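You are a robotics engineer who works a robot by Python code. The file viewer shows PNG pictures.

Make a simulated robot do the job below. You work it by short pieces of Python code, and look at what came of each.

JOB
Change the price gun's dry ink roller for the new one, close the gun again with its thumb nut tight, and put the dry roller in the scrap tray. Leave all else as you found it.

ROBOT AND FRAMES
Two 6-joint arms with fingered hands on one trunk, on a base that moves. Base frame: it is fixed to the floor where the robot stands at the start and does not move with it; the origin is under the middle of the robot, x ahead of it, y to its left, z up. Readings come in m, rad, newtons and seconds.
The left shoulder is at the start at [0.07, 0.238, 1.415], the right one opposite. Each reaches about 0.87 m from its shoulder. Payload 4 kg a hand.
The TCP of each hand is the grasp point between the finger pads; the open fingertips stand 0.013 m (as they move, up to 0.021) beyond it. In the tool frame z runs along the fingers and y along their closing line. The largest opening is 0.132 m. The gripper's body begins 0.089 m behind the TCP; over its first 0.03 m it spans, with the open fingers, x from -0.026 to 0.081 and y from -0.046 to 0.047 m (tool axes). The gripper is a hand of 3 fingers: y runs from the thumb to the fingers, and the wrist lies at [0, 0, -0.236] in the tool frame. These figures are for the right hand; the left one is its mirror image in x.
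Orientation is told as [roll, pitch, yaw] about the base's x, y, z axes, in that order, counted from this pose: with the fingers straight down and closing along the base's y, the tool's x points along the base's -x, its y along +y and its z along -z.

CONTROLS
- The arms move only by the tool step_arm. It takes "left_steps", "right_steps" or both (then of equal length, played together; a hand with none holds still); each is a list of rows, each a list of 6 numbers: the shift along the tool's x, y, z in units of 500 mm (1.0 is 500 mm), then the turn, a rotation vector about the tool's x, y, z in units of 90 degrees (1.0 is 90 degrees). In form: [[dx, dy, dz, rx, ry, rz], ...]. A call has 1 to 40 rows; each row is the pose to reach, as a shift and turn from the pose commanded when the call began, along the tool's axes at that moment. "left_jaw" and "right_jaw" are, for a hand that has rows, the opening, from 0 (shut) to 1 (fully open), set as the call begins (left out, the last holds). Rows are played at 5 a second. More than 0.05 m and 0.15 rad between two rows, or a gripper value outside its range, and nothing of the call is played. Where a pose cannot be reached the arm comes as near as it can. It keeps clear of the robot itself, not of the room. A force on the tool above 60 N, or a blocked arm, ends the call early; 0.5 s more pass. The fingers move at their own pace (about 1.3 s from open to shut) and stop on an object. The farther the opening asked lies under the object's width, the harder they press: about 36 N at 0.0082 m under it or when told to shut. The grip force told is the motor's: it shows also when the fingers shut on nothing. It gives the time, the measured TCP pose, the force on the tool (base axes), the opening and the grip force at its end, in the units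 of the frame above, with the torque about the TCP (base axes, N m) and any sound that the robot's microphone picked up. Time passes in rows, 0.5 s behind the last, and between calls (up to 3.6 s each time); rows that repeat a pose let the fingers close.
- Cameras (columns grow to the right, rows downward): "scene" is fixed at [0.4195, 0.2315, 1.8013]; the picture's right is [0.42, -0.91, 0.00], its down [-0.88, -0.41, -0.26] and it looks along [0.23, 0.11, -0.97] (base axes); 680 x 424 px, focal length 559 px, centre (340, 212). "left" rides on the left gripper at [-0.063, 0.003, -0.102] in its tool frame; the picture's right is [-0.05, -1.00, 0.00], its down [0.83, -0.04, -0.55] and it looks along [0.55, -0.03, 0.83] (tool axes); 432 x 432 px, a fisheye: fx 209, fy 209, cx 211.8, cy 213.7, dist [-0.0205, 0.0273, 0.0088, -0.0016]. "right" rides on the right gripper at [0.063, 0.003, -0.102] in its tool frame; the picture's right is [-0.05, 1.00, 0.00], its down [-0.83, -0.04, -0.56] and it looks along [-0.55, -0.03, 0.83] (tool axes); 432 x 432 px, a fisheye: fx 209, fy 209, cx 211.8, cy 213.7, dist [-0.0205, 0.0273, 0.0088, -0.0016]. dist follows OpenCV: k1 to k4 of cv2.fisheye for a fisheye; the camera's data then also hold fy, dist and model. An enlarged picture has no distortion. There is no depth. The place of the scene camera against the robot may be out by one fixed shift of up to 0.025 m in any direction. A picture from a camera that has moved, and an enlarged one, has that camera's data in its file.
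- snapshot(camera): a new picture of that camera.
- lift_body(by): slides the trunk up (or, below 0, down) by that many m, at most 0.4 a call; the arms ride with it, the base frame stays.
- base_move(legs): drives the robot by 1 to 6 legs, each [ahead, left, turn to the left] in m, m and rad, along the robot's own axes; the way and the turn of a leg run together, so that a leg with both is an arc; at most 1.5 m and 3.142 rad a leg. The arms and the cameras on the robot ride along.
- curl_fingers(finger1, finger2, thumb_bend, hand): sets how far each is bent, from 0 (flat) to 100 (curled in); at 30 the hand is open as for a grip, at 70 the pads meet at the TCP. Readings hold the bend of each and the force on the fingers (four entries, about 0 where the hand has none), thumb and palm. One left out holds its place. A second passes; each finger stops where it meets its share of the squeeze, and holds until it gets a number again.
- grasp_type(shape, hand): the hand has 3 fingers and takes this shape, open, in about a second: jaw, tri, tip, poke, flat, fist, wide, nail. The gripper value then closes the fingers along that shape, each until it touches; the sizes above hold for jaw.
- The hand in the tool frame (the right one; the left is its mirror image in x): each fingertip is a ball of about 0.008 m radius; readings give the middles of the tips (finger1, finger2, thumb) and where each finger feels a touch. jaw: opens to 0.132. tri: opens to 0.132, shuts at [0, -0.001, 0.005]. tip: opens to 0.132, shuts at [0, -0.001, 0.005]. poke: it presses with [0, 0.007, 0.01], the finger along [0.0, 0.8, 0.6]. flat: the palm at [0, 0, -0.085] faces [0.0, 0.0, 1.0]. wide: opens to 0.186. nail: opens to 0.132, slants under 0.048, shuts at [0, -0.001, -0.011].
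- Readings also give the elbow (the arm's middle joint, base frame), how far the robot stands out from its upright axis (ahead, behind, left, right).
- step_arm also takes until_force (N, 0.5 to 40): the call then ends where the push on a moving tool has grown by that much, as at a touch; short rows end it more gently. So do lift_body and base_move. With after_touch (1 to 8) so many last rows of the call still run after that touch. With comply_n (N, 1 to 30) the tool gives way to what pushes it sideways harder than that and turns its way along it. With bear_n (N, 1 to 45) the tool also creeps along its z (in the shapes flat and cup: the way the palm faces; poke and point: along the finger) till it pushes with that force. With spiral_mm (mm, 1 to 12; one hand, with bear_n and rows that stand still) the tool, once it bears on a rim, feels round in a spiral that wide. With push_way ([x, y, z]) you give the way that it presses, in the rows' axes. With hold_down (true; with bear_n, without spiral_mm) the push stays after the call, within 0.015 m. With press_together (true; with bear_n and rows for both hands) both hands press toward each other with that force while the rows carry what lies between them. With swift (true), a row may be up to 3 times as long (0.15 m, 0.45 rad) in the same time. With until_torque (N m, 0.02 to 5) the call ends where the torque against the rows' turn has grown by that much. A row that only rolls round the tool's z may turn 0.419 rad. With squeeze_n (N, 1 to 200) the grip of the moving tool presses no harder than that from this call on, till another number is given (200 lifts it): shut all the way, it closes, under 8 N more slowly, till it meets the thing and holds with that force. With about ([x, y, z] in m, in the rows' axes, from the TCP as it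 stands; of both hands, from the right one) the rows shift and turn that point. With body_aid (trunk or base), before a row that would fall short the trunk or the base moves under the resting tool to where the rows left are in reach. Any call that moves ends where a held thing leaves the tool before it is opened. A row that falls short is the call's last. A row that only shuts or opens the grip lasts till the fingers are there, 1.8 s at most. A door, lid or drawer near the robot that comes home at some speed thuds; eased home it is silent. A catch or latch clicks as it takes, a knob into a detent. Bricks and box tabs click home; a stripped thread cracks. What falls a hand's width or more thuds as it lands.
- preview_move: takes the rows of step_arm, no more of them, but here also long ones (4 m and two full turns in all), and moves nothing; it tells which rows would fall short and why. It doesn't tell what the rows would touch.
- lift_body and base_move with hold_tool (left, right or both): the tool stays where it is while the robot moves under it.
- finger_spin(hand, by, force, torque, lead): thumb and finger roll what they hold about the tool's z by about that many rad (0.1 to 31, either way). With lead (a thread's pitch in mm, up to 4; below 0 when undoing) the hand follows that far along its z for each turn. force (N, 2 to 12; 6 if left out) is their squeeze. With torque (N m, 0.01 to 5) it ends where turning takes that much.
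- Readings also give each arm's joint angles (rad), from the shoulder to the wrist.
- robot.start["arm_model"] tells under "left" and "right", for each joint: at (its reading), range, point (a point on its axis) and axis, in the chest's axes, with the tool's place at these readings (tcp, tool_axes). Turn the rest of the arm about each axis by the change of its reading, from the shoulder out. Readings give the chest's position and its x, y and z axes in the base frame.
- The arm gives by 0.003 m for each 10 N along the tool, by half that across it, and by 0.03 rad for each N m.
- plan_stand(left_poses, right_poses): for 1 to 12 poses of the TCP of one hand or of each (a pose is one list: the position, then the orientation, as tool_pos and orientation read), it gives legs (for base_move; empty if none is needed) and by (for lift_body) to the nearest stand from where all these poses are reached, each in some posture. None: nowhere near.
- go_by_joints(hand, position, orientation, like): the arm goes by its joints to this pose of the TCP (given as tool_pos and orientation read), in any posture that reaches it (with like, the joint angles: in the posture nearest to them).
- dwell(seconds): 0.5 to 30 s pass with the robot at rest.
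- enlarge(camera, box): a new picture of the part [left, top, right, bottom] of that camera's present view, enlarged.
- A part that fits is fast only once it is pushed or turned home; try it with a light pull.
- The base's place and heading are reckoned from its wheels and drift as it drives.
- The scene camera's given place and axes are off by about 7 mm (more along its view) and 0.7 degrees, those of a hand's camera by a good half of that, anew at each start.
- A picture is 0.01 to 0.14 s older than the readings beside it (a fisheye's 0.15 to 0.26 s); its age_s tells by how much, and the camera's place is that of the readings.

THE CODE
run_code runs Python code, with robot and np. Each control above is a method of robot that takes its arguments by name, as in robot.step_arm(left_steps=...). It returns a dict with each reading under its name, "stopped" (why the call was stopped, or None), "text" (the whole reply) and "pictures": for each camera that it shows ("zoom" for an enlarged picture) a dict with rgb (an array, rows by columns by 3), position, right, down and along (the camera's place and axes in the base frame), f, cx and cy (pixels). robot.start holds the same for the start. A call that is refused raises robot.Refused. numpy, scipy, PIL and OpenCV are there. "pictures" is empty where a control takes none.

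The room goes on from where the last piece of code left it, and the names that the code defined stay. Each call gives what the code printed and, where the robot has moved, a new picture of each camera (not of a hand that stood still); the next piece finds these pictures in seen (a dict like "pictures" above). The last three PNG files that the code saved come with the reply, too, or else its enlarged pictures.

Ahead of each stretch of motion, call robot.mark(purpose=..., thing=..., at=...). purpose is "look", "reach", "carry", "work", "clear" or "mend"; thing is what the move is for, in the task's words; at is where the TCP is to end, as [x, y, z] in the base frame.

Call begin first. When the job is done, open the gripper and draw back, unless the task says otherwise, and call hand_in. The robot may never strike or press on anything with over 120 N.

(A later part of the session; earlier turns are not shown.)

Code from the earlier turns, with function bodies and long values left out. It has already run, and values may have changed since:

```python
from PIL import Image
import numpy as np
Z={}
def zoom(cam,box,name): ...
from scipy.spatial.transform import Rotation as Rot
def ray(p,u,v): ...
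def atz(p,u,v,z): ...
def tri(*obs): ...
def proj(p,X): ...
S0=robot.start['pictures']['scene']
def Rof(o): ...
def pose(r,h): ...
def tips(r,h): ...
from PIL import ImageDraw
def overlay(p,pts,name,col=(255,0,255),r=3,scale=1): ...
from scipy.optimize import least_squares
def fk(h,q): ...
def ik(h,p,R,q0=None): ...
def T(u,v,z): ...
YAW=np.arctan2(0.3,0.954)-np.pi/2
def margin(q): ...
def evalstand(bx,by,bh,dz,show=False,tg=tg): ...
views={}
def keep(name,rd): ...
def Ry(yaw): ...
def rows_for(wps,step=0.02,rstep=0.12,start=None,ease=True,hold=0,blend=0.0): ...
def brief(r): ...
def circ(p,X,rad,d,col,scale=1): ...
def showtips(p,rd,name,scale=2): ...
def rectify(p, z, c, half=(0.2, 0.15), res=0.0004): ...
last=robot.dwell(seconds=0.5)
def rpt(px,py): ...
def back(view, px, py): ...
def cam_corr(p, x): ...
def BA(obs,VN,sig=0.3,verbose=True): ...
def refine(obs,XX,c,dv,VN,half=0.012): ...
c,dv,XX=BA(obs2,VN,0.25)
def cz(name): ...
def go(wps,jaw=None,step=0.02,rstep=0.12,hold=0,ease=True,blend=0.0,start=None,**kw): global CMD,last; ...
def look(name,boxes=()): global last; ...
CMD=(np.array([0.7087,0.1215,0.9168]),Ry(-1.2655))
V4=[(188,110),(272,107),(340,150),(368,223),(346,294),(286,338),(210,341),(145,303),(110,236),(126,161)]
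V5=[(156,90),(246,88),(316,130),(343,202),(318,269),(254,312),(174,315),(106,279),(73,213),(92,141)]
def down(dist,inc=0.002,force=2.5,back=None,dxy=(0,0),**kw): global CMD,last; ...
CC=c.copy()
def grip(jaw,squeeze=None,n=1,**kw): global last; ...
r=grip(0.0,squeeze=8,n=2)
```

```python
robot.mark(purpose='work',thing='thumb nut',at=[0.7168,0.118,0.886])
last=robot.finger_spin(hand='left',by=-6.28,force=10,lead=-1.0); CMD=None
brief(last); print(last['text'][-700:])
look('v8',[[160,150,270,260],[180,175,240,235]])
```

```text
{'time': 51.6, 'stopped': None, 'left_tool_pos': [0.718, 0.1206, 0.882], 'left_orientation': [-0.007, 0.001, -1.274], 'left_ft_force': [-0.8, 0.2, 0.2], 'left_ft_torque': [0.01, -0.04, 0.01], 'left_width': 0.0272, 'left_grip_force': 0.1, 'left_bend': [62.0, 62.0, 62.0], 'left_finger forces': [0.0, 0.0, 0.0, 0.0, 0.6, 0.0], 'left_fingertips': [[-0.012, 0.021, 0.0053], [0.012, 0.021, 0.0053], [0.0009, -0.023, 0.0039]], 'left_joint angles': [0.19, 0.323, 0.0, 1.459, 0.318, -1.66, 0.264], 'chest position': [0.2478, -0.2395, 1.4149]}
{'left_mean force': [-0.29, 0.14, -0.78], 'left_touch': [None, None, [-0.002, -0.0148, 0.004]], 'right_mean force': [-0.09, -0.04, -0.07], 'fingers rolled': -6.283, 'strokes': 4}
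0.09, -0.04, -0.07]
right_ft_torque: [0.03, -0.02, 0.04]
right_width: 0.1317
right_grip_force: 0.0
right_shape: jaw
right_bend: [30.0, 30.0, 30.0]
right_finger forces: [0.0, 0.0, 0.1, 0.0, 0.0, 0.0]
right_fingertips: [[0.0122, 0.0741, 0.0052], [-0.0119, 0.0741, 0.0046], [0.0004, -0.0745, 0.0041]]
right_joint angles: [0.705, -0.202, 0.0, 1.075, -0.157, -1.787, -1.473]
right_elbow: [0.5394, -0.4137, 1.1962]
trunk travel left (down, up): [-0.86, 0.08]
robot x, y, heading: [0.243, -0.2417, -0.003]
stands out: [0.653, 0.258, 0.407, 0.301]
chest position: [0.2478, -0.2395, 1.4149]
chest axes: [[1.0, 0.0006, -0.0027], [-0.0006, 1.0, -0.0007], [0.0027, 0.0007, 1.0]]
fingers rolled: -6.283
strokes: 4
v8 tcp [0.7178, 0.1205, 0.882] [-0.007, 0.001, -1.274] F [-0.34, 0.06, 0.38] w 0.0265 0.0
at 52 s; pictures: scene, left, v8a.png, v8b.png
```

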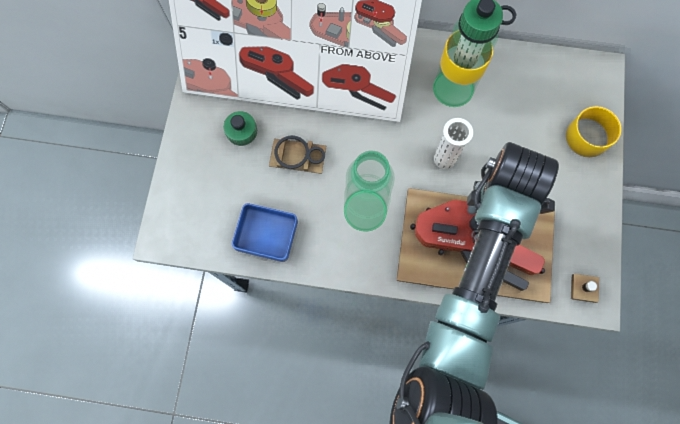

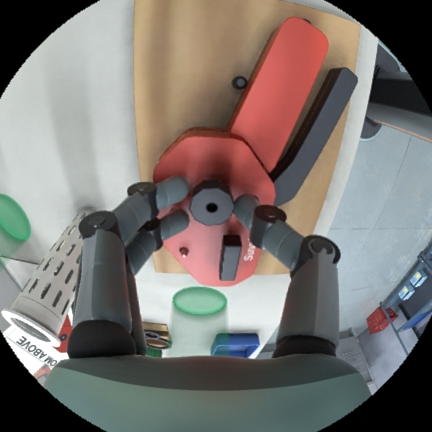

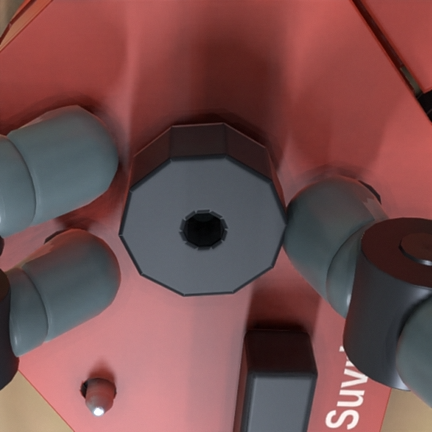

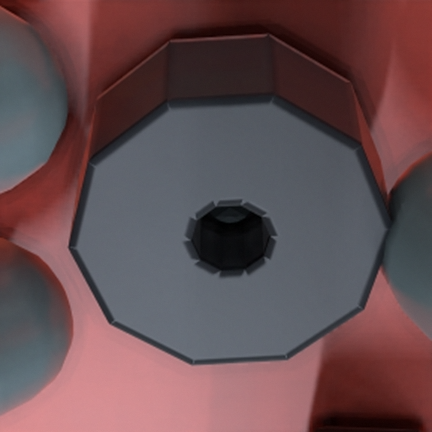

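```python
CC=c.copy(); CC[:3]+=0.0055*np.array([0,0.555,-0.83])+0.0024*np.array([0,0.83,0.555])
def rel(name,hole,pin,bar):
    p=cz(name); a=atz(p,*pin,0.872); b=atz(p,*bar,0.877)
    print(name,'pin',a,'bar',b,[ (z,atz(p,*hole,z)[:2]) for z in (0.877,0.878,0.879,0.880)])
rel('v7a',(192,229),(86,416),(271,375))
rel('v8a',(203,230),(98,412),(280,374))
print(atz(cz('v5b'),207,207,0.877),atz(cz('v4c'),239,230,0.877),atz(cz('v1c'),231,242,0.877),atz(cz('v8b'),231,238,0.877))
```

```text
v7a pin [0.7176 0.1766 0.872 ] bar [0.6882 0.1482 0.877 ] [(0.877, array([0.7136, 0.1226])), (0.878, array([0.7138, 0.122 ])), (0.879, array([0.714 , 0.1214])), (0.88, array([0.7142, 0.1208]))]
v8a pin [0.7175 0.1773 0.872 ] bar [0.6881 0.1504 0.877 ] [(0.877, array([0.7134, 0.1245])), (0.878, array([0.7136, 0.1239])), (0.879, array([0.7138, 0.1234])), (0.88, array([0.714 , 0.1228]))]
[0.7136 0.1211 0.877 ] [0.7138 0.1233 0.877 ] [0.7124 0.1201 0.877 ] [0.7133 0.1245 0.877 ]
at 52 s; pictures: none, as the robot has not moved
```

```python
r=go([([0.7164,0.1184,0.8816],Ry(YAW))],step=0.01)
last=robot.finger_spin(hand='left',by=-25,force=8,lead=-2.0); CMD=None
brief(last)
look('v9',[[160,150,270,260],[180,175,240,235]])
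```

```text
{'time': 52.9, 'stopped': None, 'left_tool_pos': [0.716, 0.1179, 0.8807], 'left_orientation': [0.0, 0.002, -1.264], 'left_ft_force': [-0.4, 0.6, -0.8], 'left_ft_torque': [0.02, -0.04, -0.02], 'left_width': 0.0263, 'left_grip_force': 0.0, 'left_bend': [62.0, 62.0, 62.0], 'left_finger forces': [0.0, 0.0, 0.1, 0.1, 0.0, 0.0], 'left_fingertips': [[-0.012, 0.021, 0.0053], [0.012, 0.021, 0.0053], [-0.0001, -0.022, 0.003]], 'left_joint angles': [0.18, 0.319, 0.0, 1.471, 0.312, -1.653, 0.276], 'chest position': [0.2478, -0.2395, 1.4149]}
{"left joints allow a turn about the tool's z of": [3.142, -2.618]}
{'time': 116.8, 'stopped': None, 'left_tool_pos': [0.7183, 0.1179, 0.8861], 'left_orientation': [0.003, 0.001, 0.994], 'left_ft_force': [0.0, 0.2, -0.3], 'left_ft_torque': [-0.01, 0.0, 0.02], 'left_width': 0.0284, 'left_grip_force': 0.1, 'left_bend': [61.0, 61.0, 61.0], 'left_finger forces': [0.1, 0.1, 0.0, 0.0, 0.1, 0.1], 'left_fingertips': [[-0.0124, 0.0225, 0.0049], [0.0115, 0.0224, 0.0047], [0.0, -0.0243, 0.0041]], 'left_joint angles': [0.187, 0.321, 0.0, 1.477, 0.318, -1.67, 2.532], 'chest position': [0.2479, -0.2395, 1.4149]}
{'left_mean force': [-0.04, -0.06, -0.69], 'right_mean force': [0.13, -0.04, 0.14], 'fingers rolled': -14.835, 'strokes': 6}
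v9 tcp [0.7183, 0.1178, 0.8861] [0.003, 0.001, 0.994] F [-0.01, 0.06, 0.16] w 0.0284 0.0
at 117 s; pictures: scene, left, v9a.png, v9b.png
```

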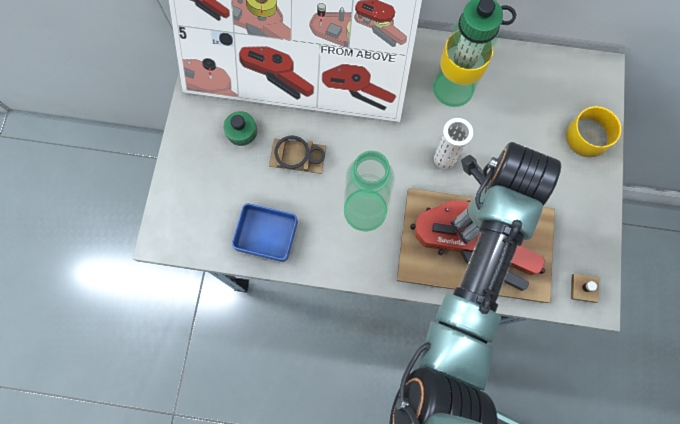

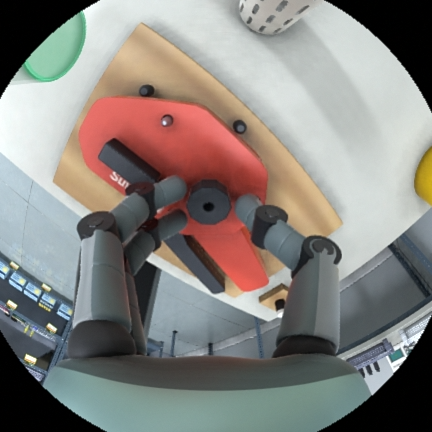

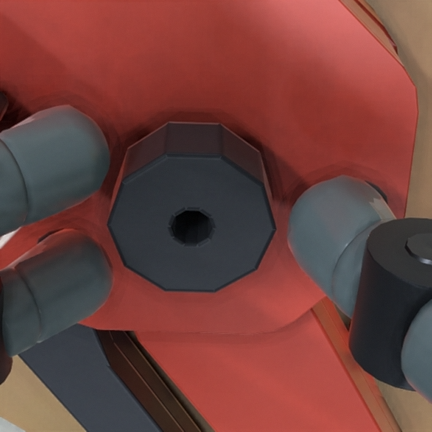

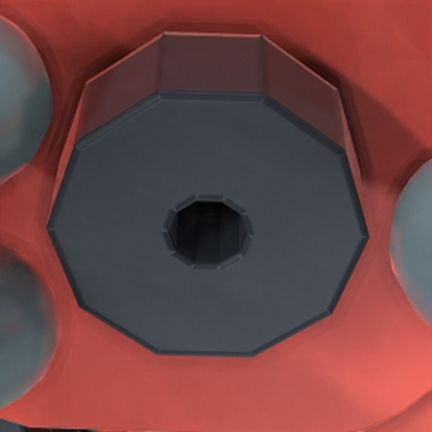

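```python
last=robot.finger_spin(hand='left',by=-12,force=8,lead=-2.0); CMD=None
brief(last)
look('v10',[[160,150,270,260],[180,175,240,235]])
```

```text
{'time': 147.5, 'stopped': 'it has come off its thread and is still held', 'left_tool_pos': [0.7177, 0.1172, 0.8927], 'left_orientation': [0.003, 0.003, 0.994], 'left_ft_force': [-0.1, -0.8, -1.3], 'left_ft_torque': [0.0, 0.02, 0.02], 'left_width': 0.0182, 'left_grip_force': 5.5, 'left_bend': [65.0, 65.0, 64.0], 'left_finger forces': [3.0, 3.7, 0.0, 0.1, 6.2, 0.1], 'left_fingertips': [[-0.0124, 0.0159, 0.0046], [0.0118, 0.017, 0.0057], [0.0, -0.0204, 0.0041]], 'left_joint angles': [0.187, 0.328, 0.0, 1.496, 0.326, -1.691, 2.539], 'chest position': [0.2476, -0.2395, 1.4145]}
{'left_touch': [[-0.0092, 0.0099, 0.0046], [0.0102, 0.0102, 0.0058], [0.0006, -0.0144, 0.0037]], 'fingers rolled': -6.283, 'strokes': 3}
v10 tcp [0.7177, 0.1172, 0.8927] [0.003, 0.003, 0.994] F [-0.09, -0.03, -0.43] w 0.0182 5.5
at 148 s; pictures: scene, left, v10a.png, v10b.png
```

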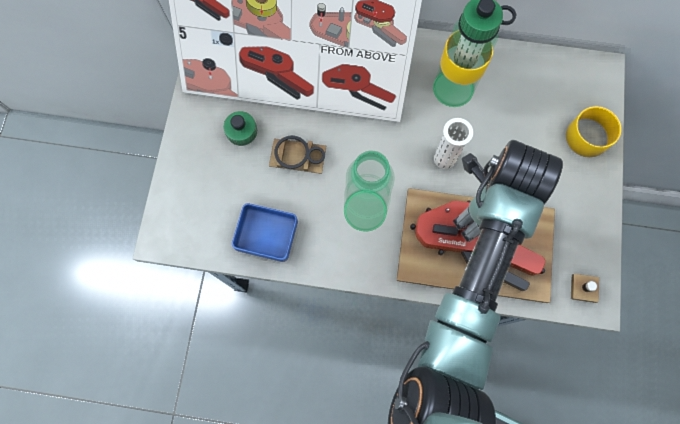

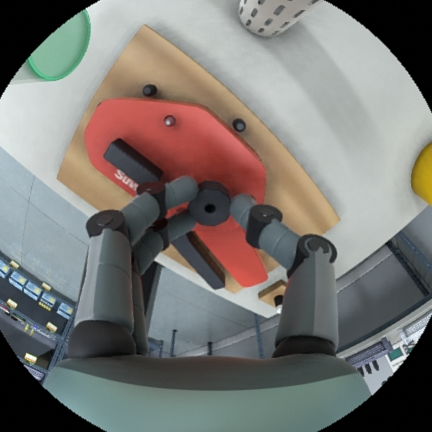

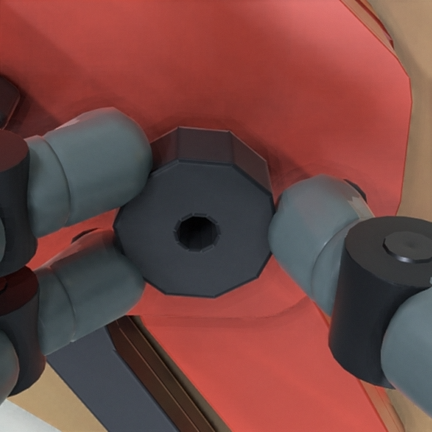

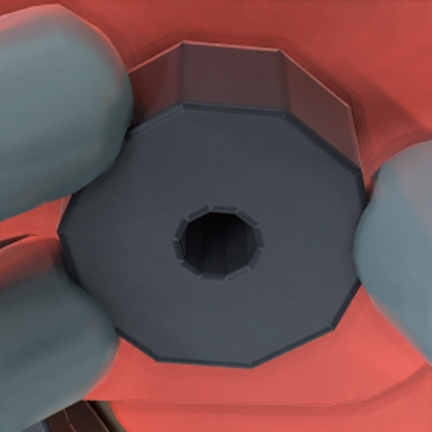

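```python
NUT_OFF=pose(last,'left'); STUD=np.array([0.717,0.1185])
O=np.array([0.656,-0.054,0])
NS=T(0.036,0.142,0.853)
robot.mark(purpose='carry',thing='thumb nut',at=[float(NS[0]),float(NS[1]),0.843])
p0,R0c=pose(last,'left')
mid=T(0.05,0.138,0.905)
r=go([(p0+[0,0,0.018],R0c),(mid,Ry(YAW)),(NS,Ry(YAW))],step=0.015,rstep=0.14)
r=down(0.02,force=2.5)
look('v11',[[140,130,290,280]])
```

```text
{'time': 153.0, 'stopped': None, 'left_tool_pos': [0.7784, 0.0237, 0.8511], 'left_orientation': [-0.005, 0.001, -1.265], 'left_ft_force': [-0.6, 0.5, -0.3], 'left_ft_torque': [0.0, 0.01, 0.02], 'left_width': 0.0181, 'left_grip_force': 5.6, 'left_bend': [65.0, 65.0, 64.0], 'left_finger forces': [2.3, 3.9, 0.0, 0.0, 6.1, 0.1], 'left_fingertips': [[-0.0124, 0.0159, 0.0046], [0.0118, 0.017, 0.0057], [0.0, -0.0204, 0.0041]], 'left_joint angles': [0.391, 0.054, 0.0, 1.145, 0.049, -1.539, 0.283], 'chest position': [0.248, -0.24, 1.4145]}
{'left_touch': [[-0.0089, 0.0103, 0.0047], [0.0097, 0.0107, 0.0061], [0.0013, -0.0138, 0.0037]], "left joints allow a turn about the tool's z of": [3.142, -2.618]}
{'time': 154.0, 'stopped': "stopped in row 3 (left hand): the force on the tool changed by as much as was asked; the commanded pose now lies on the row's line, as far along as the tool got", 'left_tool_pos': [0.7787, 0.0234, 0.8498], 'left_orientation': [-0.005, 0.001, -1.265], 'left_ft_force': [-0.3, -0.6, 2.1], 'left_ft_torque': [0.01, 0.01, 0.01], 'left_width': 0.0189, 'left_grip_force': 7.5, 'left_bend': [65.0, 64.0, 63.0], 'left_finger forces': [3.3, 5.3, 0.0, 0.0, 8.2, 0.0], 'left_fingertips': [[-0.0124, 0.0159, 0.0046], [0.0118, 0.017, 0.0057], [0.0, -0.0204, 0.0041]], 'left_joint angles': [0.393, 0.052, 0.0, 1.141, 0.049, -1.538, 0.283], 'chest position': [0.2479, -0.24, 1.4145]}
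{'left_touch': [[-0.0092, 0.0111, 0.0052], [0.0101, 0.011, 0.0054], [0.0017, -0.0135, 0.0038]], "left joints allow a turn about the tool's z of": [3.142, -2.618], 'stopped in row 3 (left hand)': "the force on the tool changed by as much as was asked; the commanded pose now lies on the row's line, as far along as the tool got"}
v11 tcp [0.7786, 0.0234, 0.8499] [-0.005, 0.001, -1.265] F [-0.31, -0.05, 1.19] w 0.0191 5.4
at 155 s; pictures: scene, left, v11a.png
```

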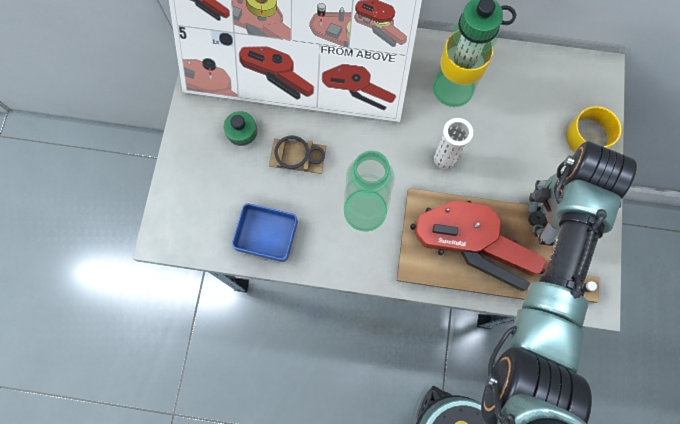

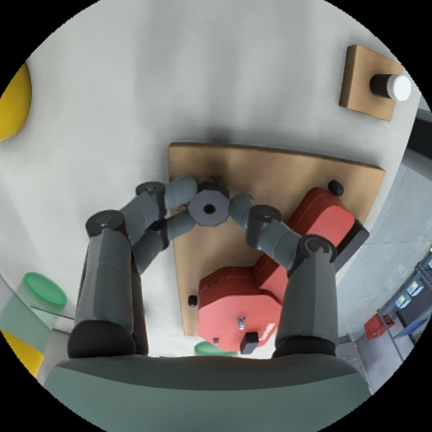

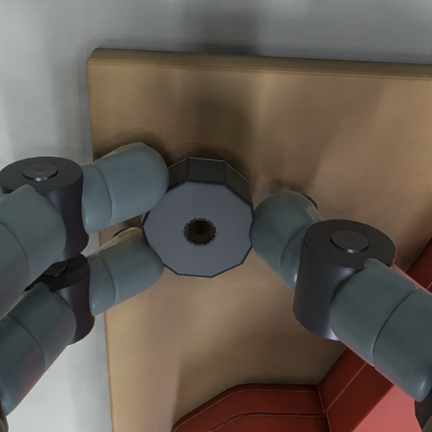

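```python
NUT_SET=pose(last,'left')
zoom('left',[350,45,420,125],'v11r')
zoom('left',[205,295,275,360],'v11s')
zoom('scene',[405,190,520,262],'sc2')
```

```text
at 155 s; pictures: v11r.png, v11s.png, sc2.png
```

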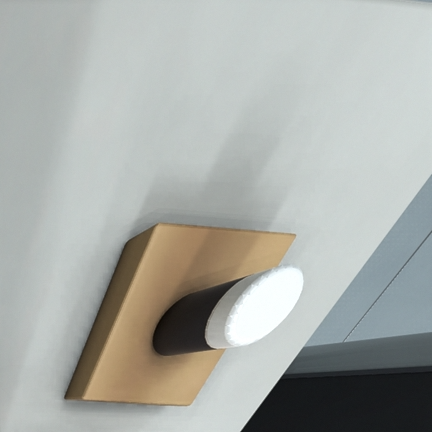

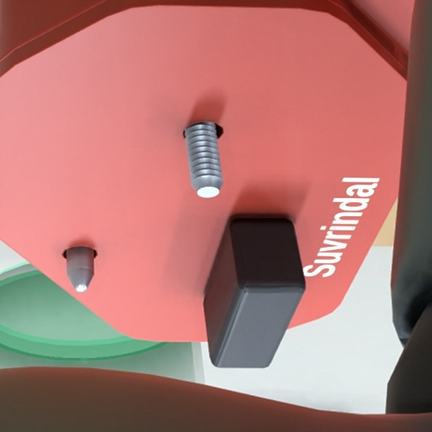

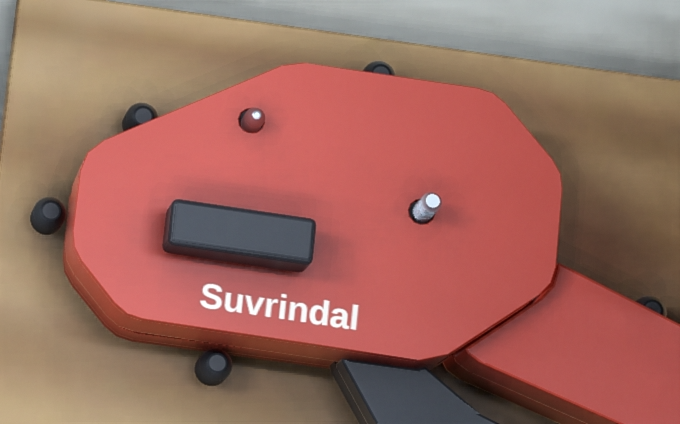

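```python
def zp(name): return Z[name] if name in Z else views[name]['left']
def vname(n):
    import re
    return re.match(r'v\d+',n).group(0)
OB={
 'pin':[('v1a',171,237),('v4a',157,331),('v5a',133,370),('v6a',136,305),('v7a',86,416),('v8a',98,412),('v11s',81,288),('v9',169,120.5),('v10',171.5,121)],
 'nut0':[('v1c',231,242),('v4c',239,230),('v5b',207,207),('v6a',205,179),('v7a',192,229)],
 'nut1':[('v8b',231,238)],
 'nut2':[('v9b',209,232)],
 'stud':[('v1c',240,245),('v4c',240,214),('v11s',208,191)],
 'bBL':[('v1a',52,189),('v4a',90,394),('v5a',53,420),('v6a',59,365),('v9',140,23),('v10',144,25)],
 'bBR':[('v1',258.5,6),('v11a',94,53),('v9',342,223),('v10',339,220)],
 'bFR':[('v1',286,143),('v11',384,170),('v6',349,28),('v7',360.5,24.5)],
 'rol':[('v1b',208,262),('v11r',265,305)],
 'bar1':[('v11s',213,366),('v6a',225,371),('v4a',237,390),('v1a',168,324)],
 'bar2':[('v11s',269,367),('v6a',262,371),('v4a',272,391),('v1a',186,351)],
 'bar3':[('v11s',240,286),('v6a',230,278),('v4a',242,303),('v5a',236,343)],
 'bar4':[('v11s',304,286),('v6a',277,278),('v4a',281,303),('v5a',282,343)],
}
def BA2(OB,extra,X0=None):
    names=list(OB); VN=sorted({vname(o[0]) for k in OB for o in OB[k]}); nv=len(VN)
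    X0=np.array([tri(*[(cam_corr(zp(o[0]),CC),o[1],o[2]) for o in OB[k]])[0] if len(OB[k])>1 else atz(zp(OB[k][0][0]),*OB[k][0][1:],0.88) for k in names])
    def unpack(x): return x[:6],x[6:6+6*nv].reshape(nv,6),dict(zip(names,x[6+6*nv:].reshape(-1,3)))
    def f(x):
        c,dv,X=unpack(x); cams={}; e=[]
        for k in names:
            for n,u,v in OB[k]:
                if n not in cams: cams[n]=cam_corr(zp(n),c+dv[VN.index(vname(n))])
                e.append((proj(cams[n],X[k])-(u,v))/(1.5 if n in Z else 0.8))
        e+= [c[:3]/0.003,c[3:]/0.005,(dv[:,:3]/0.0006).ravel(),(dv[:,3:]/0.002).ravel(),np.array(extra(X))]
        return np.concatenate(e)
    s=least_squares(f,np.r_[CC,np.zeros(6*nv),X0.ravel()],loss='soft_l1',x_scale=0.001)
    c,dv,X=unpack(s.x); sd=np.sqrt(np.diag(np.linalg.inv(s.jac.T@s.jac)))
    print('cost',s.cost,'n',len(s.fun),'cam',c,sd[:6])
    for j,k in enumerate(names): print(k,X[k],sd[6+6*nv+3*j:][:3])
    return c,dict(zip(VN,dv)),X
def extra(X):
    e=[]
    for k in ['nut1','nut2','stud']: e+=list((X[k][:2]-X['nut0'][:2])/0.0004)
    e+=[(X['nut0'][2]-0.877)/0.001,(X['nut1'][2]-0.879)/0.001,(X['nut2'][2]-0.8837)/0.001]
    e+=[(X['bBL'][2]-X['bBR'][2])/0.0005,(X['bFR'][2]-X['bBR'][2])/0.0005]
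    return e
c2,DV,X2=BA2(OB,extra)
print(DV)
```

```text
cost 23.90218062514203 n 173 cam [-0.001  -0.0016 -0.0054  0.0065  0.0028  0.0132] [0.0007 0.0007 0.0011 0.0028 0.0042 0.0044]
pin [0.7207 0.1751 0.8691] [0.0006 0.0007 0.001 ]
nut0 [0.7167 0.1201 0.8771] [0.0004 0.0005 0.0008]
nut1 [0.7169 0.1201 0.8788] [0.0005 0.0006 0.0008]
nut2 [0.7167 0.1201 0.8836] [0.0005 0.0006 0.0009]
stud [0.7167 0.12   0.8731] [0.0004 0.0005 0.0009]
bBL [0.7385 0.2529 0.8303] [0.0009 0.0013 0.0012]
bBR [ 0.8161 -0.0015  0.8301] [0.0008 0.0008 0.0011]
bFR [ 0.6542 -0.0502  0.8302] [0.0011 0.001  0.0012]
rol [ 0.7058 -0.098   0.8558] [0.0011 0.001  0.0013]
bar1 [0.6853 0.1861 0.8762] [0.0007 0.001  0.0011]
bar2 [0.6734 0.1818 0.8765] [0.0008 0.0011 0.0011]
bar3 [0.6969 0.1491 0.8755] [0.0006 0.0008 0.0011]
bar4 [0.6846 0.1445 0.8757] [0.0006 0.0008 0.0011]
{'v1': array([ 0.    , -0.0002, -0.0006,  0.0004, -0.0001,  0.0005]), 'v10': array([ 0.0001,  0.    , -0.0003,  0.    ,  0.0004,  0.0006]), 'v11': array([-0.    ,  0.0001, -0.    ,  0.0002,  0.0002,  0.0003]), 'v4': array([ 0.    , -0.0003, -0.0001,  0.0004, -0.0001, -0.    ]), 'v5': array([-0.0004,  0.001 ,  0.0002, -0.0008, -0.0001, -0.0002]), 'v6': array([ 0.    , -0.0002,  0.0002, -0.    ,  0.0001, -0.0011]), 'v7': array([ 0.0002, -0.0001,  0.0008, -0.0001, -0.0001,  0.0001]), 'v8': array([ 0.0003, -0.0006,  0.0001,  0.0009,  0.0004,  0.0001]), 'v9': array([-0.0002,  0.0006, -0.0001, -0.0003, -0.0005,  0.0003])}
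at 155 s; pictures: none, as the robot has not moved
```

```python
OB['barb1']=[('v11s',231,219),('v6a',232,253),('v5a',235,315),('v7a',240,331),('v8a',248,328)]
OB['barb2']=[('v11s',293,219),('v6a',273,253),('v5a',278,315),('v7a',302,331),('v8a',310,328)]
def extra(X):
    e=[]
    for k in ['nut1','nut2','stud']: e+=list((X[k][:2]-X['nut0'][:2])/0.0004)
    e+=[(X['nut1'][2]-X['nut0'][2]-0.002)/0.0005,(X['nut2'][2]-X['nut0'][2]-0.0067)/0.001]
    e+=[(X['bBL'][2]-X['bBR'][2])/0.0005,(X['bFR'][2]-X['bBR'][2])/0.0005,(X['bBR'][2]-0.8345)/0.001,((X['barb1'][2]+X['barb2'][2])/2-0.8650)/0.001]
    return e
CC=c2.copy()
c2,DV,X2=BA2(OB,extra)
CC=c2.copy()
showtips(cz('v7a'),views['v7']['rd'],'a')
```

```text
cost 27.880356008559232 n 194 cam [-0.001  -0.0003 -0.0073  0.0066  0.003   0.0136] [0.0007 0.0009 0.0013 0.0027 0.0042 0.0044]
pin [0.7207 0.1751 0.8713] [0.0006 0.0007 0.0013]
nut0 [0.7168 0.1201 0.8793] [0.0004 0.0005 0.0015]
nut1 [0.7168 0.1199 0.8812] [0.0005 0.0006 0.0015]
nut2 [0.7167 0.1201 0.8861] [0.0005 0.0006 0.0016]
stud [0.7168 0.12   0.8753] [0.0004 0.0005 0.0013]
bBL [0.7385 0.2526 0.833 ] [0.0009 0.0012 0.0014]
bBR [ 0.816  -0.0016  0.8328] [0.0008 0.0008 0.0014]
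bFR [ 0.6543 -0.0501  0.8329] [0.0011 0.001  0.0014]
rol [ 0.7058 -0.0979  0.8581] [0.0011 0.001  0.0016]
bar1 [0.6853 0.1862 0.8783] [0.0007 0.001  0.0013]
bar2 [0.6734 0.182  0.8786] [0.0008 0.0011 0.0013]
bar3 [0.6969 0.1492 0.8776] [0.0006 0.0008 0.0013]
bar4 [0.6846 0.1446 0.8778] [0.0006 0.0008 0.0013]
barb1 [0.6968 0.1482 0.8656] [0.0006 0.0007 0.0013]
barb2 [0.6848 0.1437 0.8659] [0.0006 0.0007 0.0013]
at 155 s; pictures: a.png
```

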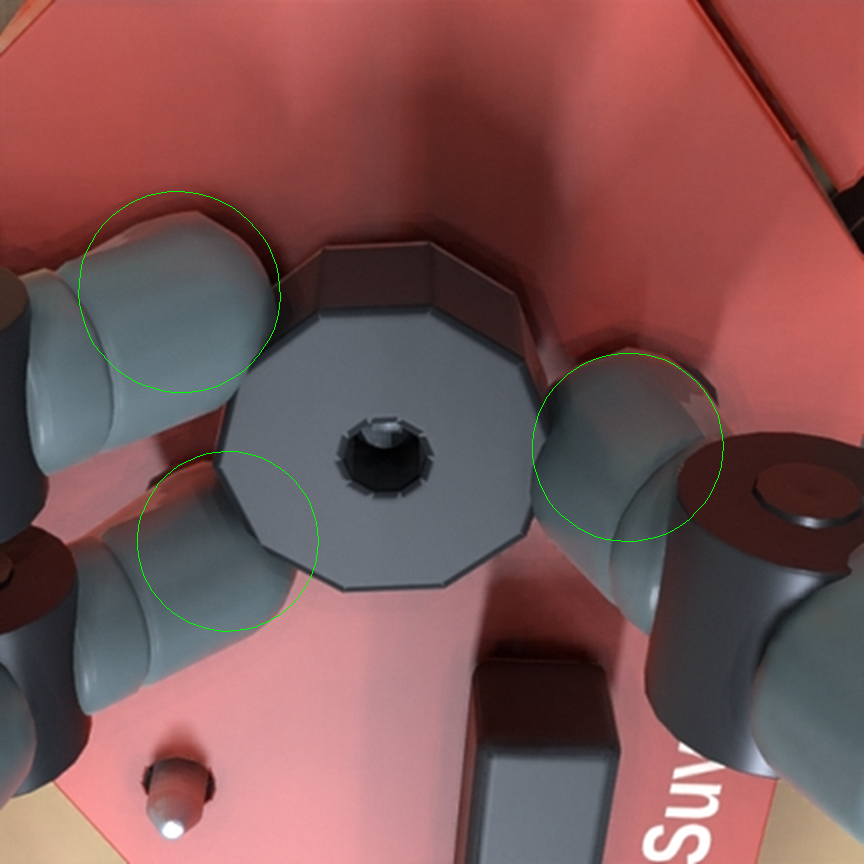

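```python
YAW=np.radians(17.0)-np.pi/2
eu=np.array([-np.sin(np.radians(17)),np.cos(np.radians(17)),0]); ev=np.array([eu[1],-eu[0],0])
O=np.array([0.6543,-0.0501,0])
BAR=np.array([0.6848,0.1655,0])-0.003*eu
robot.mark(purpose='clear',thing='thumb nut',at=[0.7786,0.0234,0.88])
r=grip(0.22)
robot.mark(purpose='reach',thing='cover',at=[float(BAR[0]),float(BAR[1]),0.8795])
st=(np.array([0.7786,0.0234,0.8497]),Rof([-0.003,0.001,-1.265]))
r=go([(st[0]+[0,0,0.052],Ry(YAW)),(BAR+[0,0,0.91],Ry(YAW)),(BAR+[0,0,0.893],Ry(YAW))],step=0.022,start=st)
look('v12',[[160,150,270,260],[120,100,300,280]])
```

```text
{'time': 155.5, 'stopped': None, 'left_tool_pos': [0.7788, 0.0232, 0.8496], 'left_orientation': [-0.005, 0.001, -1.265], 'left_ft_force': [1.1, 0.6, -0.3], 'left_ft_torque': [0.01, -0.02, 0.01], 'left_width': 0.0268, 'left_grip_force': 0.1, 'left_bend': [61.0, 61.0, 62.0], 'left_finger forces': [0.1, 0.0, 0.0, 0.1, 0.0, 0.0], 'left_fingertips': [[-0.0123, 0.022, 0.0053], [0.0113, 0.023, 0.0058], [0.0, -0.0239, 0.0053]], 'left_joint angles': [0.393, 0.052, 0.0, 1.141, 0.049, -1.536, 0.283], 'chest position': [0.2478, -0.2396, 1.4153]}
{'left_mean force': [-0.01, -0.01, 0.6], 'right_mean force': [-0.23, -0.1, 0.31], "left joints allow a turn about the tool's z of": [3.142, -2.618]}
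{'time': 158.5, 'stopped': None, 'left_tool_pos': [0.6878, 0.1636, 0.8936], 'left_orientation': [0.003, 0.002, -1.276], 'left_ft_force': [-0.3, -1.1, -0.8], 'left_ft_torque': [-0.01, -0.01, -0.01], 'left_width': 0.0278, 'left_grip_force': 0.1, 'left_bend': [61.0, 61.0, 62.0], 'left_finger forces': [0.0, 0.0, 0.1, 0.1, 0.1, 0.0], 'left_fingertips': [[-0.0124, 0.0224, 0.0052], [0.0121, 0.0238, 0.0058], [0.0, -0.0239, 0.0053]], 'left_joint angles': [0.084, 0.483, 0.0, 1.562, 0.48, -1.641, 0.291], 'chest position': [0.2475, -0.2393, 1.4144]}
{"left joints allow a turn about the tool's z of": [3.142, -2.618]}
v12 tcp [0.6878, 0.1636, 0.8939] [0.003, 0.002, -1.276] F [0.2, -0.32, -0.08] w 0.0278 0.0
at 159 s; pictures: scene, left, v12a.png, v12b.png
```

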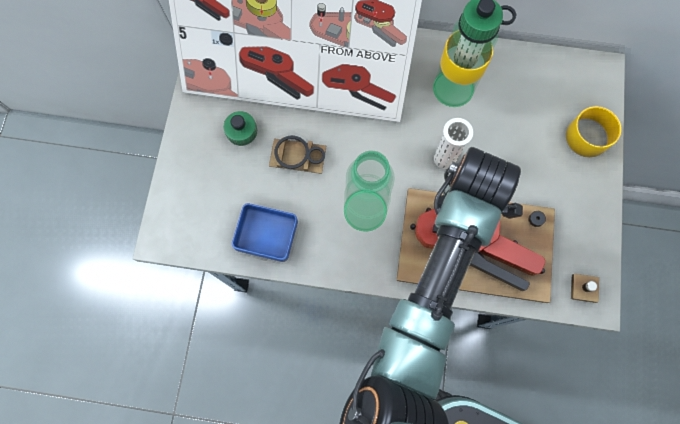

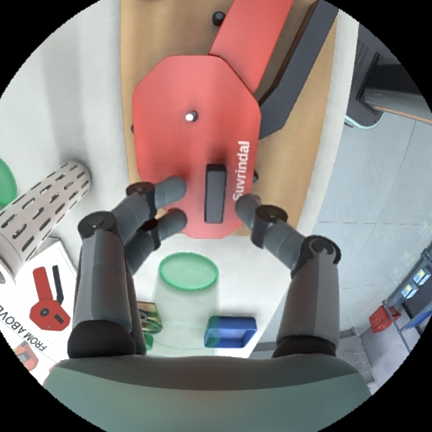

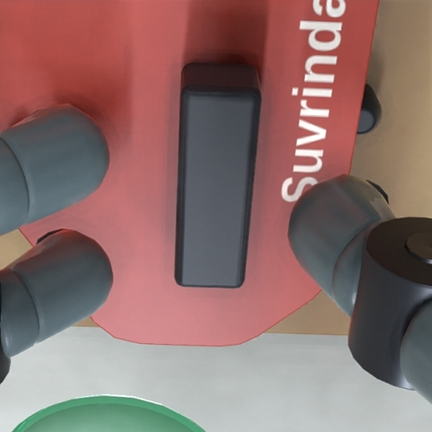

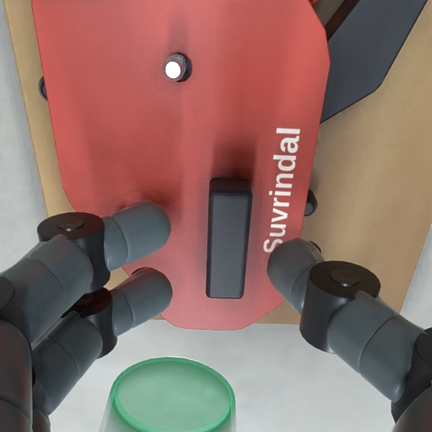

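```python
# mean camera mount in the tool frame
Ms=[];Ps=[]
for k,v in views.items():
    p,R=pose(v['rd'],'left'); q=cam_corr(v['left'],CC)
    Ps.append(R.T@(q['position']-p)); Ms.append(R.T@np.array([q['right'],q['down'],q['along']]).T)
CP=np.mean(Ps,0); CM=Rot.from_matrix(Ms).mean().as_matrix(); print(CP,np.std(Ps,0))
def tc(name):
    q=dict(zp(name)); q['position']=CP; q['right'],q['down'],q['along']=CM.T; return q
B=np.array([atz(tc('v12a'),u,v,0.8937-0.878) for u,v in [(180,90),(260,90),(244,288),(175,287)]])
print(B,B.mean(0))
d=(B[3]+B[2]-B[0]-B[1]); print('angle',np.arctan2(d[1],d[0]))
print('stud',atz(tc('v12b'),173,69,0.8937-0.8753), atz(cz('v12b'),173,69,0.8753))
print('nut in grip v7',atz(tc('v7a'),192,229,0.8803-0.8793),'v10',atz(tc('v10b'),219,243,0.001))
```

```text
[-0.0667  0.0046 -0.1078] [0.001  0.0008 0.0008]
[[-0.0178  0.0051  0.0157]
 [-0.0183 -0.0083  0.0157]
 [ 0.0228 -0.0086  0.0157]
 [ 0.0231  0.005   0.0157]] [ 0.0024 -0.0017  0.0157]
angle -0.004382423192253469
stud [-0.0516  0.0157  0.0184] [0.7171 0.119  0.8753]
nut in grip v7 [0.0004 0.0024 0.001 ] v10 [0.0011 0.0015 0.001 ]
at 159 s; pictures: none, as the robot has not moved
```

```python
tgt=CMD[0]-0.002*ev+np.array([0,0,-0.0138])
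r=go([(tgt,Ry(YAW))],step=0.008)
r=grip(0.0,squeeze=16,n=2)
look('v13',[[120,100,300,280],[160,100,220,160]])
print(last['left_fingertips'],last.get('left_touch'),last['left_finger forces'],CMD)
```

```text
{'time': 160.1, 'stopped': None, 'left_tool_pos': [0.6836, 0.1617, 0.8795], 'left_orientation': [0.003, 0.002, -1.276], 'left_ft_force': [-0.2, 0.2, 0.2], 'left_ft_torque': [0.01, 0.01, 0.05], 'left_width': 0.0278, 'left_grip_force': 0.1, 'left_bend': [61.0, 61.0, 62.0], 'left_finger forces': [0.0, 0.1, 0.0, 0.0, 0.0, 0.0], 'left_fingertips': [[-0.0124, 0.0224, 0.0052], [0.0121, 0.0238, 0.0058], [0.0, -0.0239, 0.0053]], 'left_joint angles': [0.077, 0.468, 0.0, 1.534, 0.463, -1.607, 0.279], 'chest position': [0.2473, -0.2392, 1.4144]}
{"left joints allow a turn about the tool's z of": [3.142, -2.618]}
{'time': 161.6, 'stopped': None, 'left_tool_pos': [0.6837, 0.1619, 0.8796], 'left_orientation': [0.003, 0.002, -1.276], 'left_ft_force': [0.2, -0.2, 0.0], 'left_ft_torque': [0.0, -0.01, 0.01], 'left_width': 0.0121, 'left_grip_force': 15.9, 'left_bend': [67.0, 67.0, 67.0], 'left_finger forces': [7.6, 6.8, 0.1, 0.1, 14.3, 0.0], 'left_fingertips': [[-0.0121, 0.0132, 0.005], [0.012, 0.0129, 0.0053], [0.0001, -0.0117, 0.0024]], 'left_joint angles': [0.075, 0.468, 0.0, 1.534, 0.463, -1.607, 0.279], 'chest position': [0.2473, -0.2391, 1.4144]}
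{'left_mean force': [-0.12, 0.08, 0.05], 'left_touch': [[-0.012, 0.0086, 0.0037], [0.0116, 0.0076, 0.0038], [-0.0002, -0.0062, 0.003]], 'right_mean force': [0.06, 0.25, 0.01], "left joints allow a turn about the tool's z of": [3.142, -2.618]}
v13 tcp [0.6836, 0.1619, 0.8796] [0.003, 0.002, -1.276] F [0.11, 0.58, -0.31] w 0.012 16.1
[[-0.0121, 0.0132, 0.005], [0.012, 0.0129, 0.0053], [0.0005, -0.0131, 0.003]] [[-0.0105, 0.0075, 0.0052], [0.0127, 0.0079, 0.0042], [0.0003, -0.0061, 0.0029]] [7.3, 6.8, 0.0, 0.0, 14.0, 0.0] (array([0.6838, 0.162 , 0.8792]), array([[-0.2924,  0.9563,  0.    ],
       [ 0.9563,  0.2924,  0.    ],
       [ 0.    ,  0.    , -1.    ]]))
at 162 s; pictures: scene, left, v13a.png, v13b.png
```

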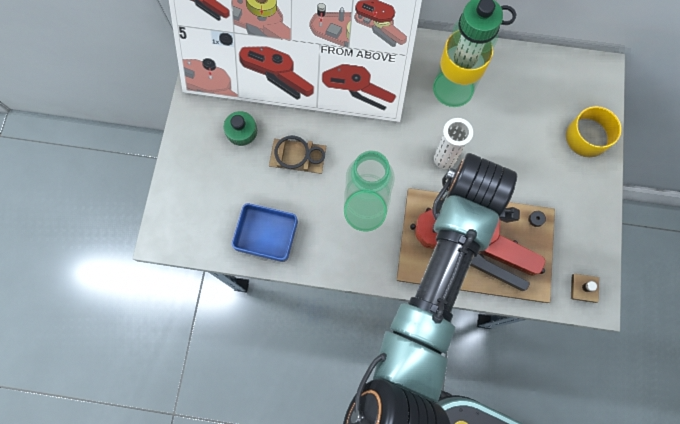

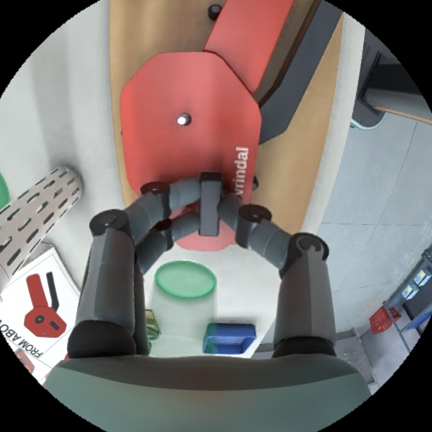

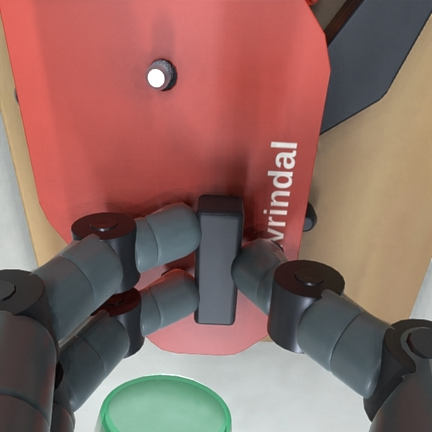

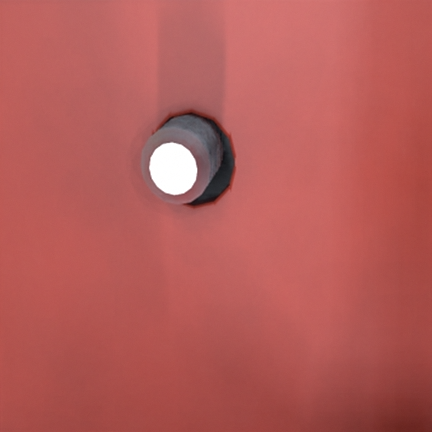

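```python
COV_ON=(CMD[0].copy(),CMD[1].copy()); COV_ON_READ=pose(last,'left')
CS=T(0.10,0.212,0.872)
robot.mark(purpose='carry',thing='cover',at=[float(CS[0]),float(CS[1]),0.856])
r=go([(COV_ON[0]+[0,0,0.046],Ry(YAW))],step=0.006,until_force=8)
look('v14',[[120,40,300,260]])
print(last['left_fingertips'],last.get('left_touch'),last['left_finger forces'])
```

```text
{'time': 164.5, 'stopped': None, 'left_tool_pos': [0.6847, 0.1625, 0.9263], 'left_orientation': [0.004, 0.002, -1.276], 'left_ft_force': [-1.0, -0.3, -0.6], 'left_ft_torque': [0.05, 0.03, 0.0], 'left_width': 0.0117, 'left_grip_force': 15.4, 'left_bend': [67.0, 67.0, 67.0], 'left_finger forces': [7.1, 7.0, 0.1, 0.1, 14.2, 0.0], 'left_fingertips': [[-0.0121, 0.0132, 0.005], [0.012, 0.0129, 0.0053], [0.0004, -0.0119, 0.0027]], 'left_joint angles': [0.08, 0.529, 0.0, 1.656, 0.529, -1.719, 0.339], 'chest position': [0.2474, -0.2391, 1.4144]}
{'left_touch': [[-0.0119, 0.0084, 0.0052], [0.0113, 0.0077, 0.0041], [0.0002, -0.0058, 0.004]], "left joints allow a turn about the tool's z of": [3.316, -2.618]}
v14 tcp [0.6847, 0.1625, 0.9261] [0.003, 0.002, -1.276] F [-0.09, 0.04, -0.83] w 0.0117 16.0
[[-0.0121, 0.0132, 0.005], [0.012, 0.0129, 0.0053], [0.0004, -0.0119, 0.0027]] [[-0.0116, 0.0081, 0.0057], [0.0124, 0.0079, 0.0041], [0.0002, -0.0057, 0.0039]] [7.2, 7.0, 0.0, 0.1, 14.2, 0.0]
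at 165 s; pictures: scene, left, v14a.png
```

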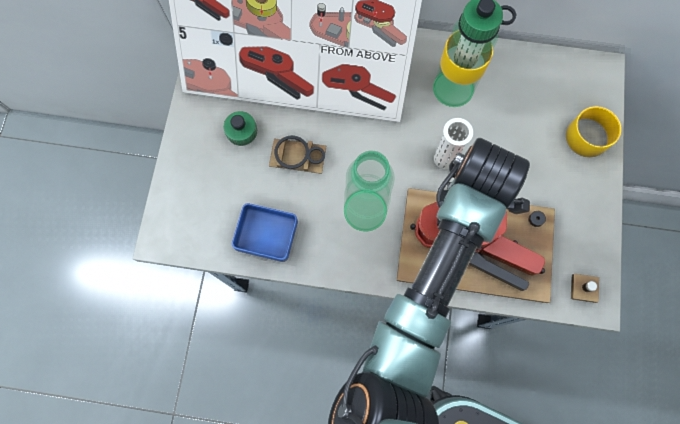

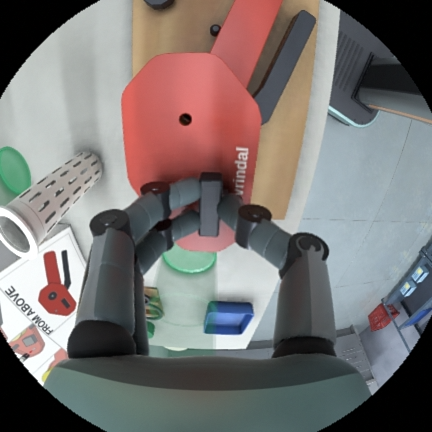

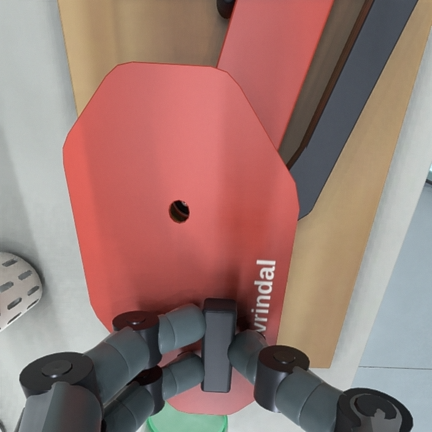

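```python
r=go([(T(0.10,0.212,0.92),Ry(YAW)),(CS,Ry(YAW))],step=0.018)
r=down(0.03,force=2.5)
look('v15',[[120,40,300,260]])
print(last['left_fingertips'],last.get('left_touch'),last['left_finger forces'])
zoom('scene',[405,190,520,262],'sc3')
```

```text
{'time': 168.2, 'stopped': None, 'left_tool_pos': [0.8304, 0.1073, 0.8739], 'left_orientation': [0.003, 0.002, -1.276], 'left_ft_force': [-0.1, 0.2, -1.7], 'left_ft_torque': [0.0, 0.04, -0.02], 'left_width': 0.0117, 'left_grip_force': 16.7, 'left_bend': [67.0, 67.0, 67.0], 'left_finger forces': [7.2, 7.0, 0.0, 0.1, 14.1, 0.0], 'left_fingertips': [[-0.0121, 0.0132, 0.005], [0.012, 0.0129, 0.0053], [0.0004, -0.0119, 0.0027]], 'left_joint angles': [0.613, 0.197, 0.0, 0.841, 0.159, -1.459, 0.164], 'chest position': [0.2482, -0.238, 1.4142]}
{'left_touch': [[-0.0108, 0.008, 0.0049], [0.0124, 0.0084, 0.0037], [0.0, -0.0069, 0.0036]], "left joints allow a turn about the tool's z of": [3.142, -2.793]}
{'time': 170.8, 'stopped': "stopped in row 11 (left hand): the force on the tool changed by as much as was asked; the commanded pose now lies on the row's line, as far along as the tool got", 'left_tool_pos': [0.83, 0.1073, 0.8551], 'left_orientation': [0.003, 0.002, -1.276], 'left_ft_force': [0.0, -0.1, 1.1], 'left_ft_torque': [-0.01, 0.01, 0.02], 'left_width': 0.0106, 'left_grip_force': 15.6, 'left_bend': [67.0, 67.0, 67.0], 'left_finger forces': [7.2, 7.3, 0.0, 0.0, 14.6, 0.0], 'left_fingertips': [[-0.0121, 0.0132, 0.005], [0.0122, 0.0133, 0.004], [0.0003, -0.0137, 0.004]], 'left_joint angles': [0.632, 0.19, 0.0, 0.752, 0.154, -1.388, 0.155], 'chest position': [0.2484, -0.238, 1.4142]}
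{'left_touch': [[-0.0122, 0.0066, 0.0043], [0.0119, 0.0065, 0.0039], [-0.0004, -0.0071, 0.0037]], "left joints allow a turn about the tool's z of": [3.142, -2.793], 'stopped in row 11 (left hand)': "the force on the tool changed by as much as was asked; the commanded pose now lies on the row's line, as far along as the tool got"}
v15 tcp [0.8299, 0.1073, 0.8551] [0.003, 0.002, -1.276] F [0.19, -0.05, -0.29] w 0.0106 16.0
[[-0.0121, 0.0132, 0.005], [0.0122, 0.0133, 0.004], [0.0003, -0.0137, 0.004]] [[-0.0121, 0.0065, 0.0048], [0.0122, 0.0068, 0.0045], [-0.0003, -0.007, 0.004]] [7.1, 7.3, 0.0, 0.1, 14.5, 0.0]
at 171 s; pictures: scene, left, v15a.png, sc3.png
```

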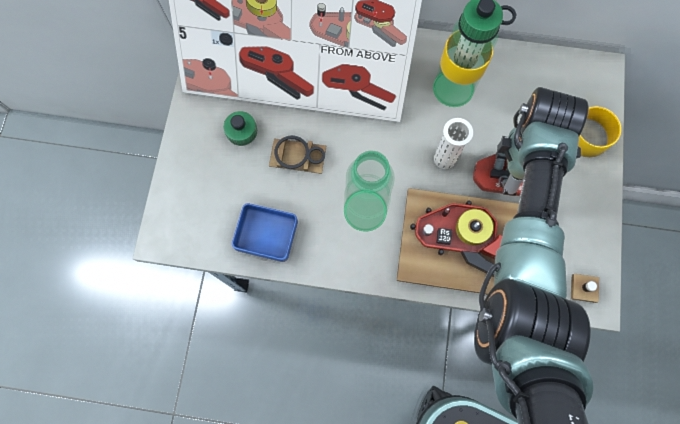

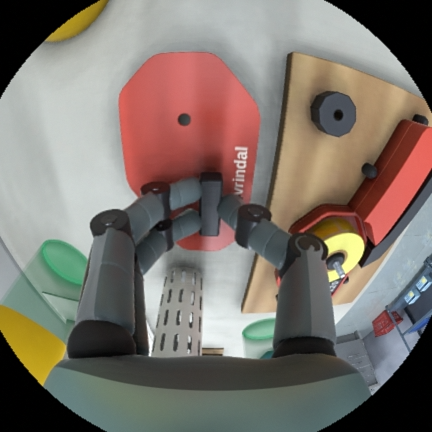

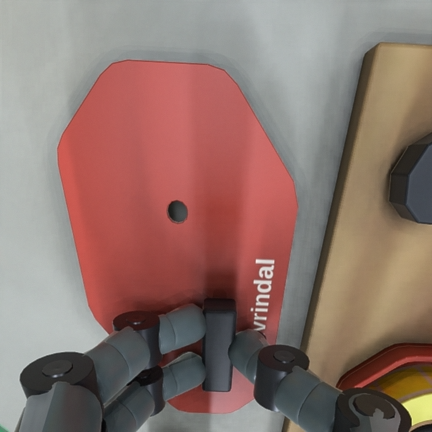

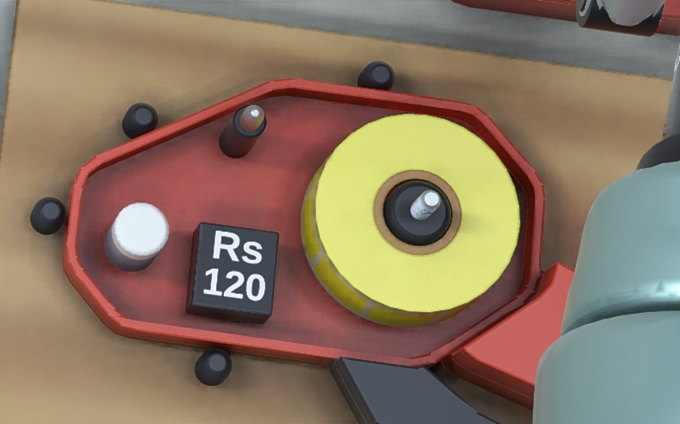

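```python
COV_SET=pose(last,'left')
off=(np.array([0.7168,0.120,0.8753])-atz(Z['sc3'],430,199,0.8753)+np.array([0.7207,0.1751,0.8713])-atz(Z['sc3'],255,114,0.8713))/2
print(off,np.array([0.7168,0.120,0.8753])-atz(Z['sc3'],430,199,0.8753))
def sc(name,u,v,z): return atz(zp(name) if name!='S0' else S0,u,v,z)+off
def uv(X): return np.array([(X-O)@eu,(X-O)@ev,X[2]])
for z in [0.858,0.861,0.864]: print('old top',sc('sc3',141,230,z),uv(sc('sc3',141,230,z)))
print('old base',uv(sc('sc3',131,247,0.838)))
print('post',uv(np.array([0.7207,0.1751,0.8713])),'stud',uv(np.array([0.7168,0.120,0.8753])))
for z in [0.848,0.852]: print('head',[uv(sc('sc3',u,v,z)) for u,v in [(200,223),(279,231),(271,315),(192,306)]],uv(sc('sc3',186,316,0.837)))
print('bottle',uv(sc('S0',366,208,0.822)),'tray',[uv(sc('S0',u,v,0.85)) for u,v in [(243,204),(299,214),(289,262),(232,251)]])
# new roller dims
p=cz('v11r'); top=np.array([0.7058,-0.0979,0.8581])
im=Image.fromarray(p['rgb']).resize((864,864),Image.LANCZOS); d=ImageDraw.Draw(im)
for rad,dz,col in [(0.0085,0,'red'),(0.0085,-0.006,'blue'),(0.008,-0.024,'green')]:
    d.line([tuple(2*proj(p,top+[rad*np.cos(t),rad*np.sin(t),dz])) for t in np.linspace(0,6.29,60)],fill=col)
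im.save('a.png')
zoom('scene',[412,212,462,250],'b')
zoom('left',[280,200,380,310],'v15g')
```

```text
[-0.0051  0.0065  0.    ] [-0.0053  0.0066  0.    ]
old top [0.678  0.1913 0.858 ] [0.224  0.0933 0.858 ]
old top [0.6772 0.1915 0.861 ] [0.2243 0.0925 0.861 ]
old top [0.6763 0.1916 0.864 ] [0.2247 0.0917 0.864 ]
old base [0.2238 0.0927 0.838 ]
post [0.1959 0.1293 0.8713] stud [0.1444 0.1095 0.8753]
head [array([0.2055, 0.1003, 0.848 ]), array([0.182 , 0.1012, 0.848 ]), array([0.1821, 0.0755, 0.848 ]), array([0.2055, 0.0749, 0.848 ])] [0.2054 0.0742 0.837 ]
head [array([0.2061, 0.0993, 0.852 ]), array([0.1827, 0.1001, 0.852 ]), array([0.1828, 0.0745, 0.852 ]), array([0.2061, 0.074 , 0.852 ])] [0.2054 0.0742 0.837 ]
bottle [0.3358 0.1256 0.822 ] tray [array([0.5523, 0.095 , 0.85  ]), array([0.4514, 0.0907, 0.85  ]), array([0.4551, 0.0041, 0.85  ]), array([0.5557, 0.0094, 0.85  ])]
at 171 s; pictures: a.png, b.png, v15g.png
```

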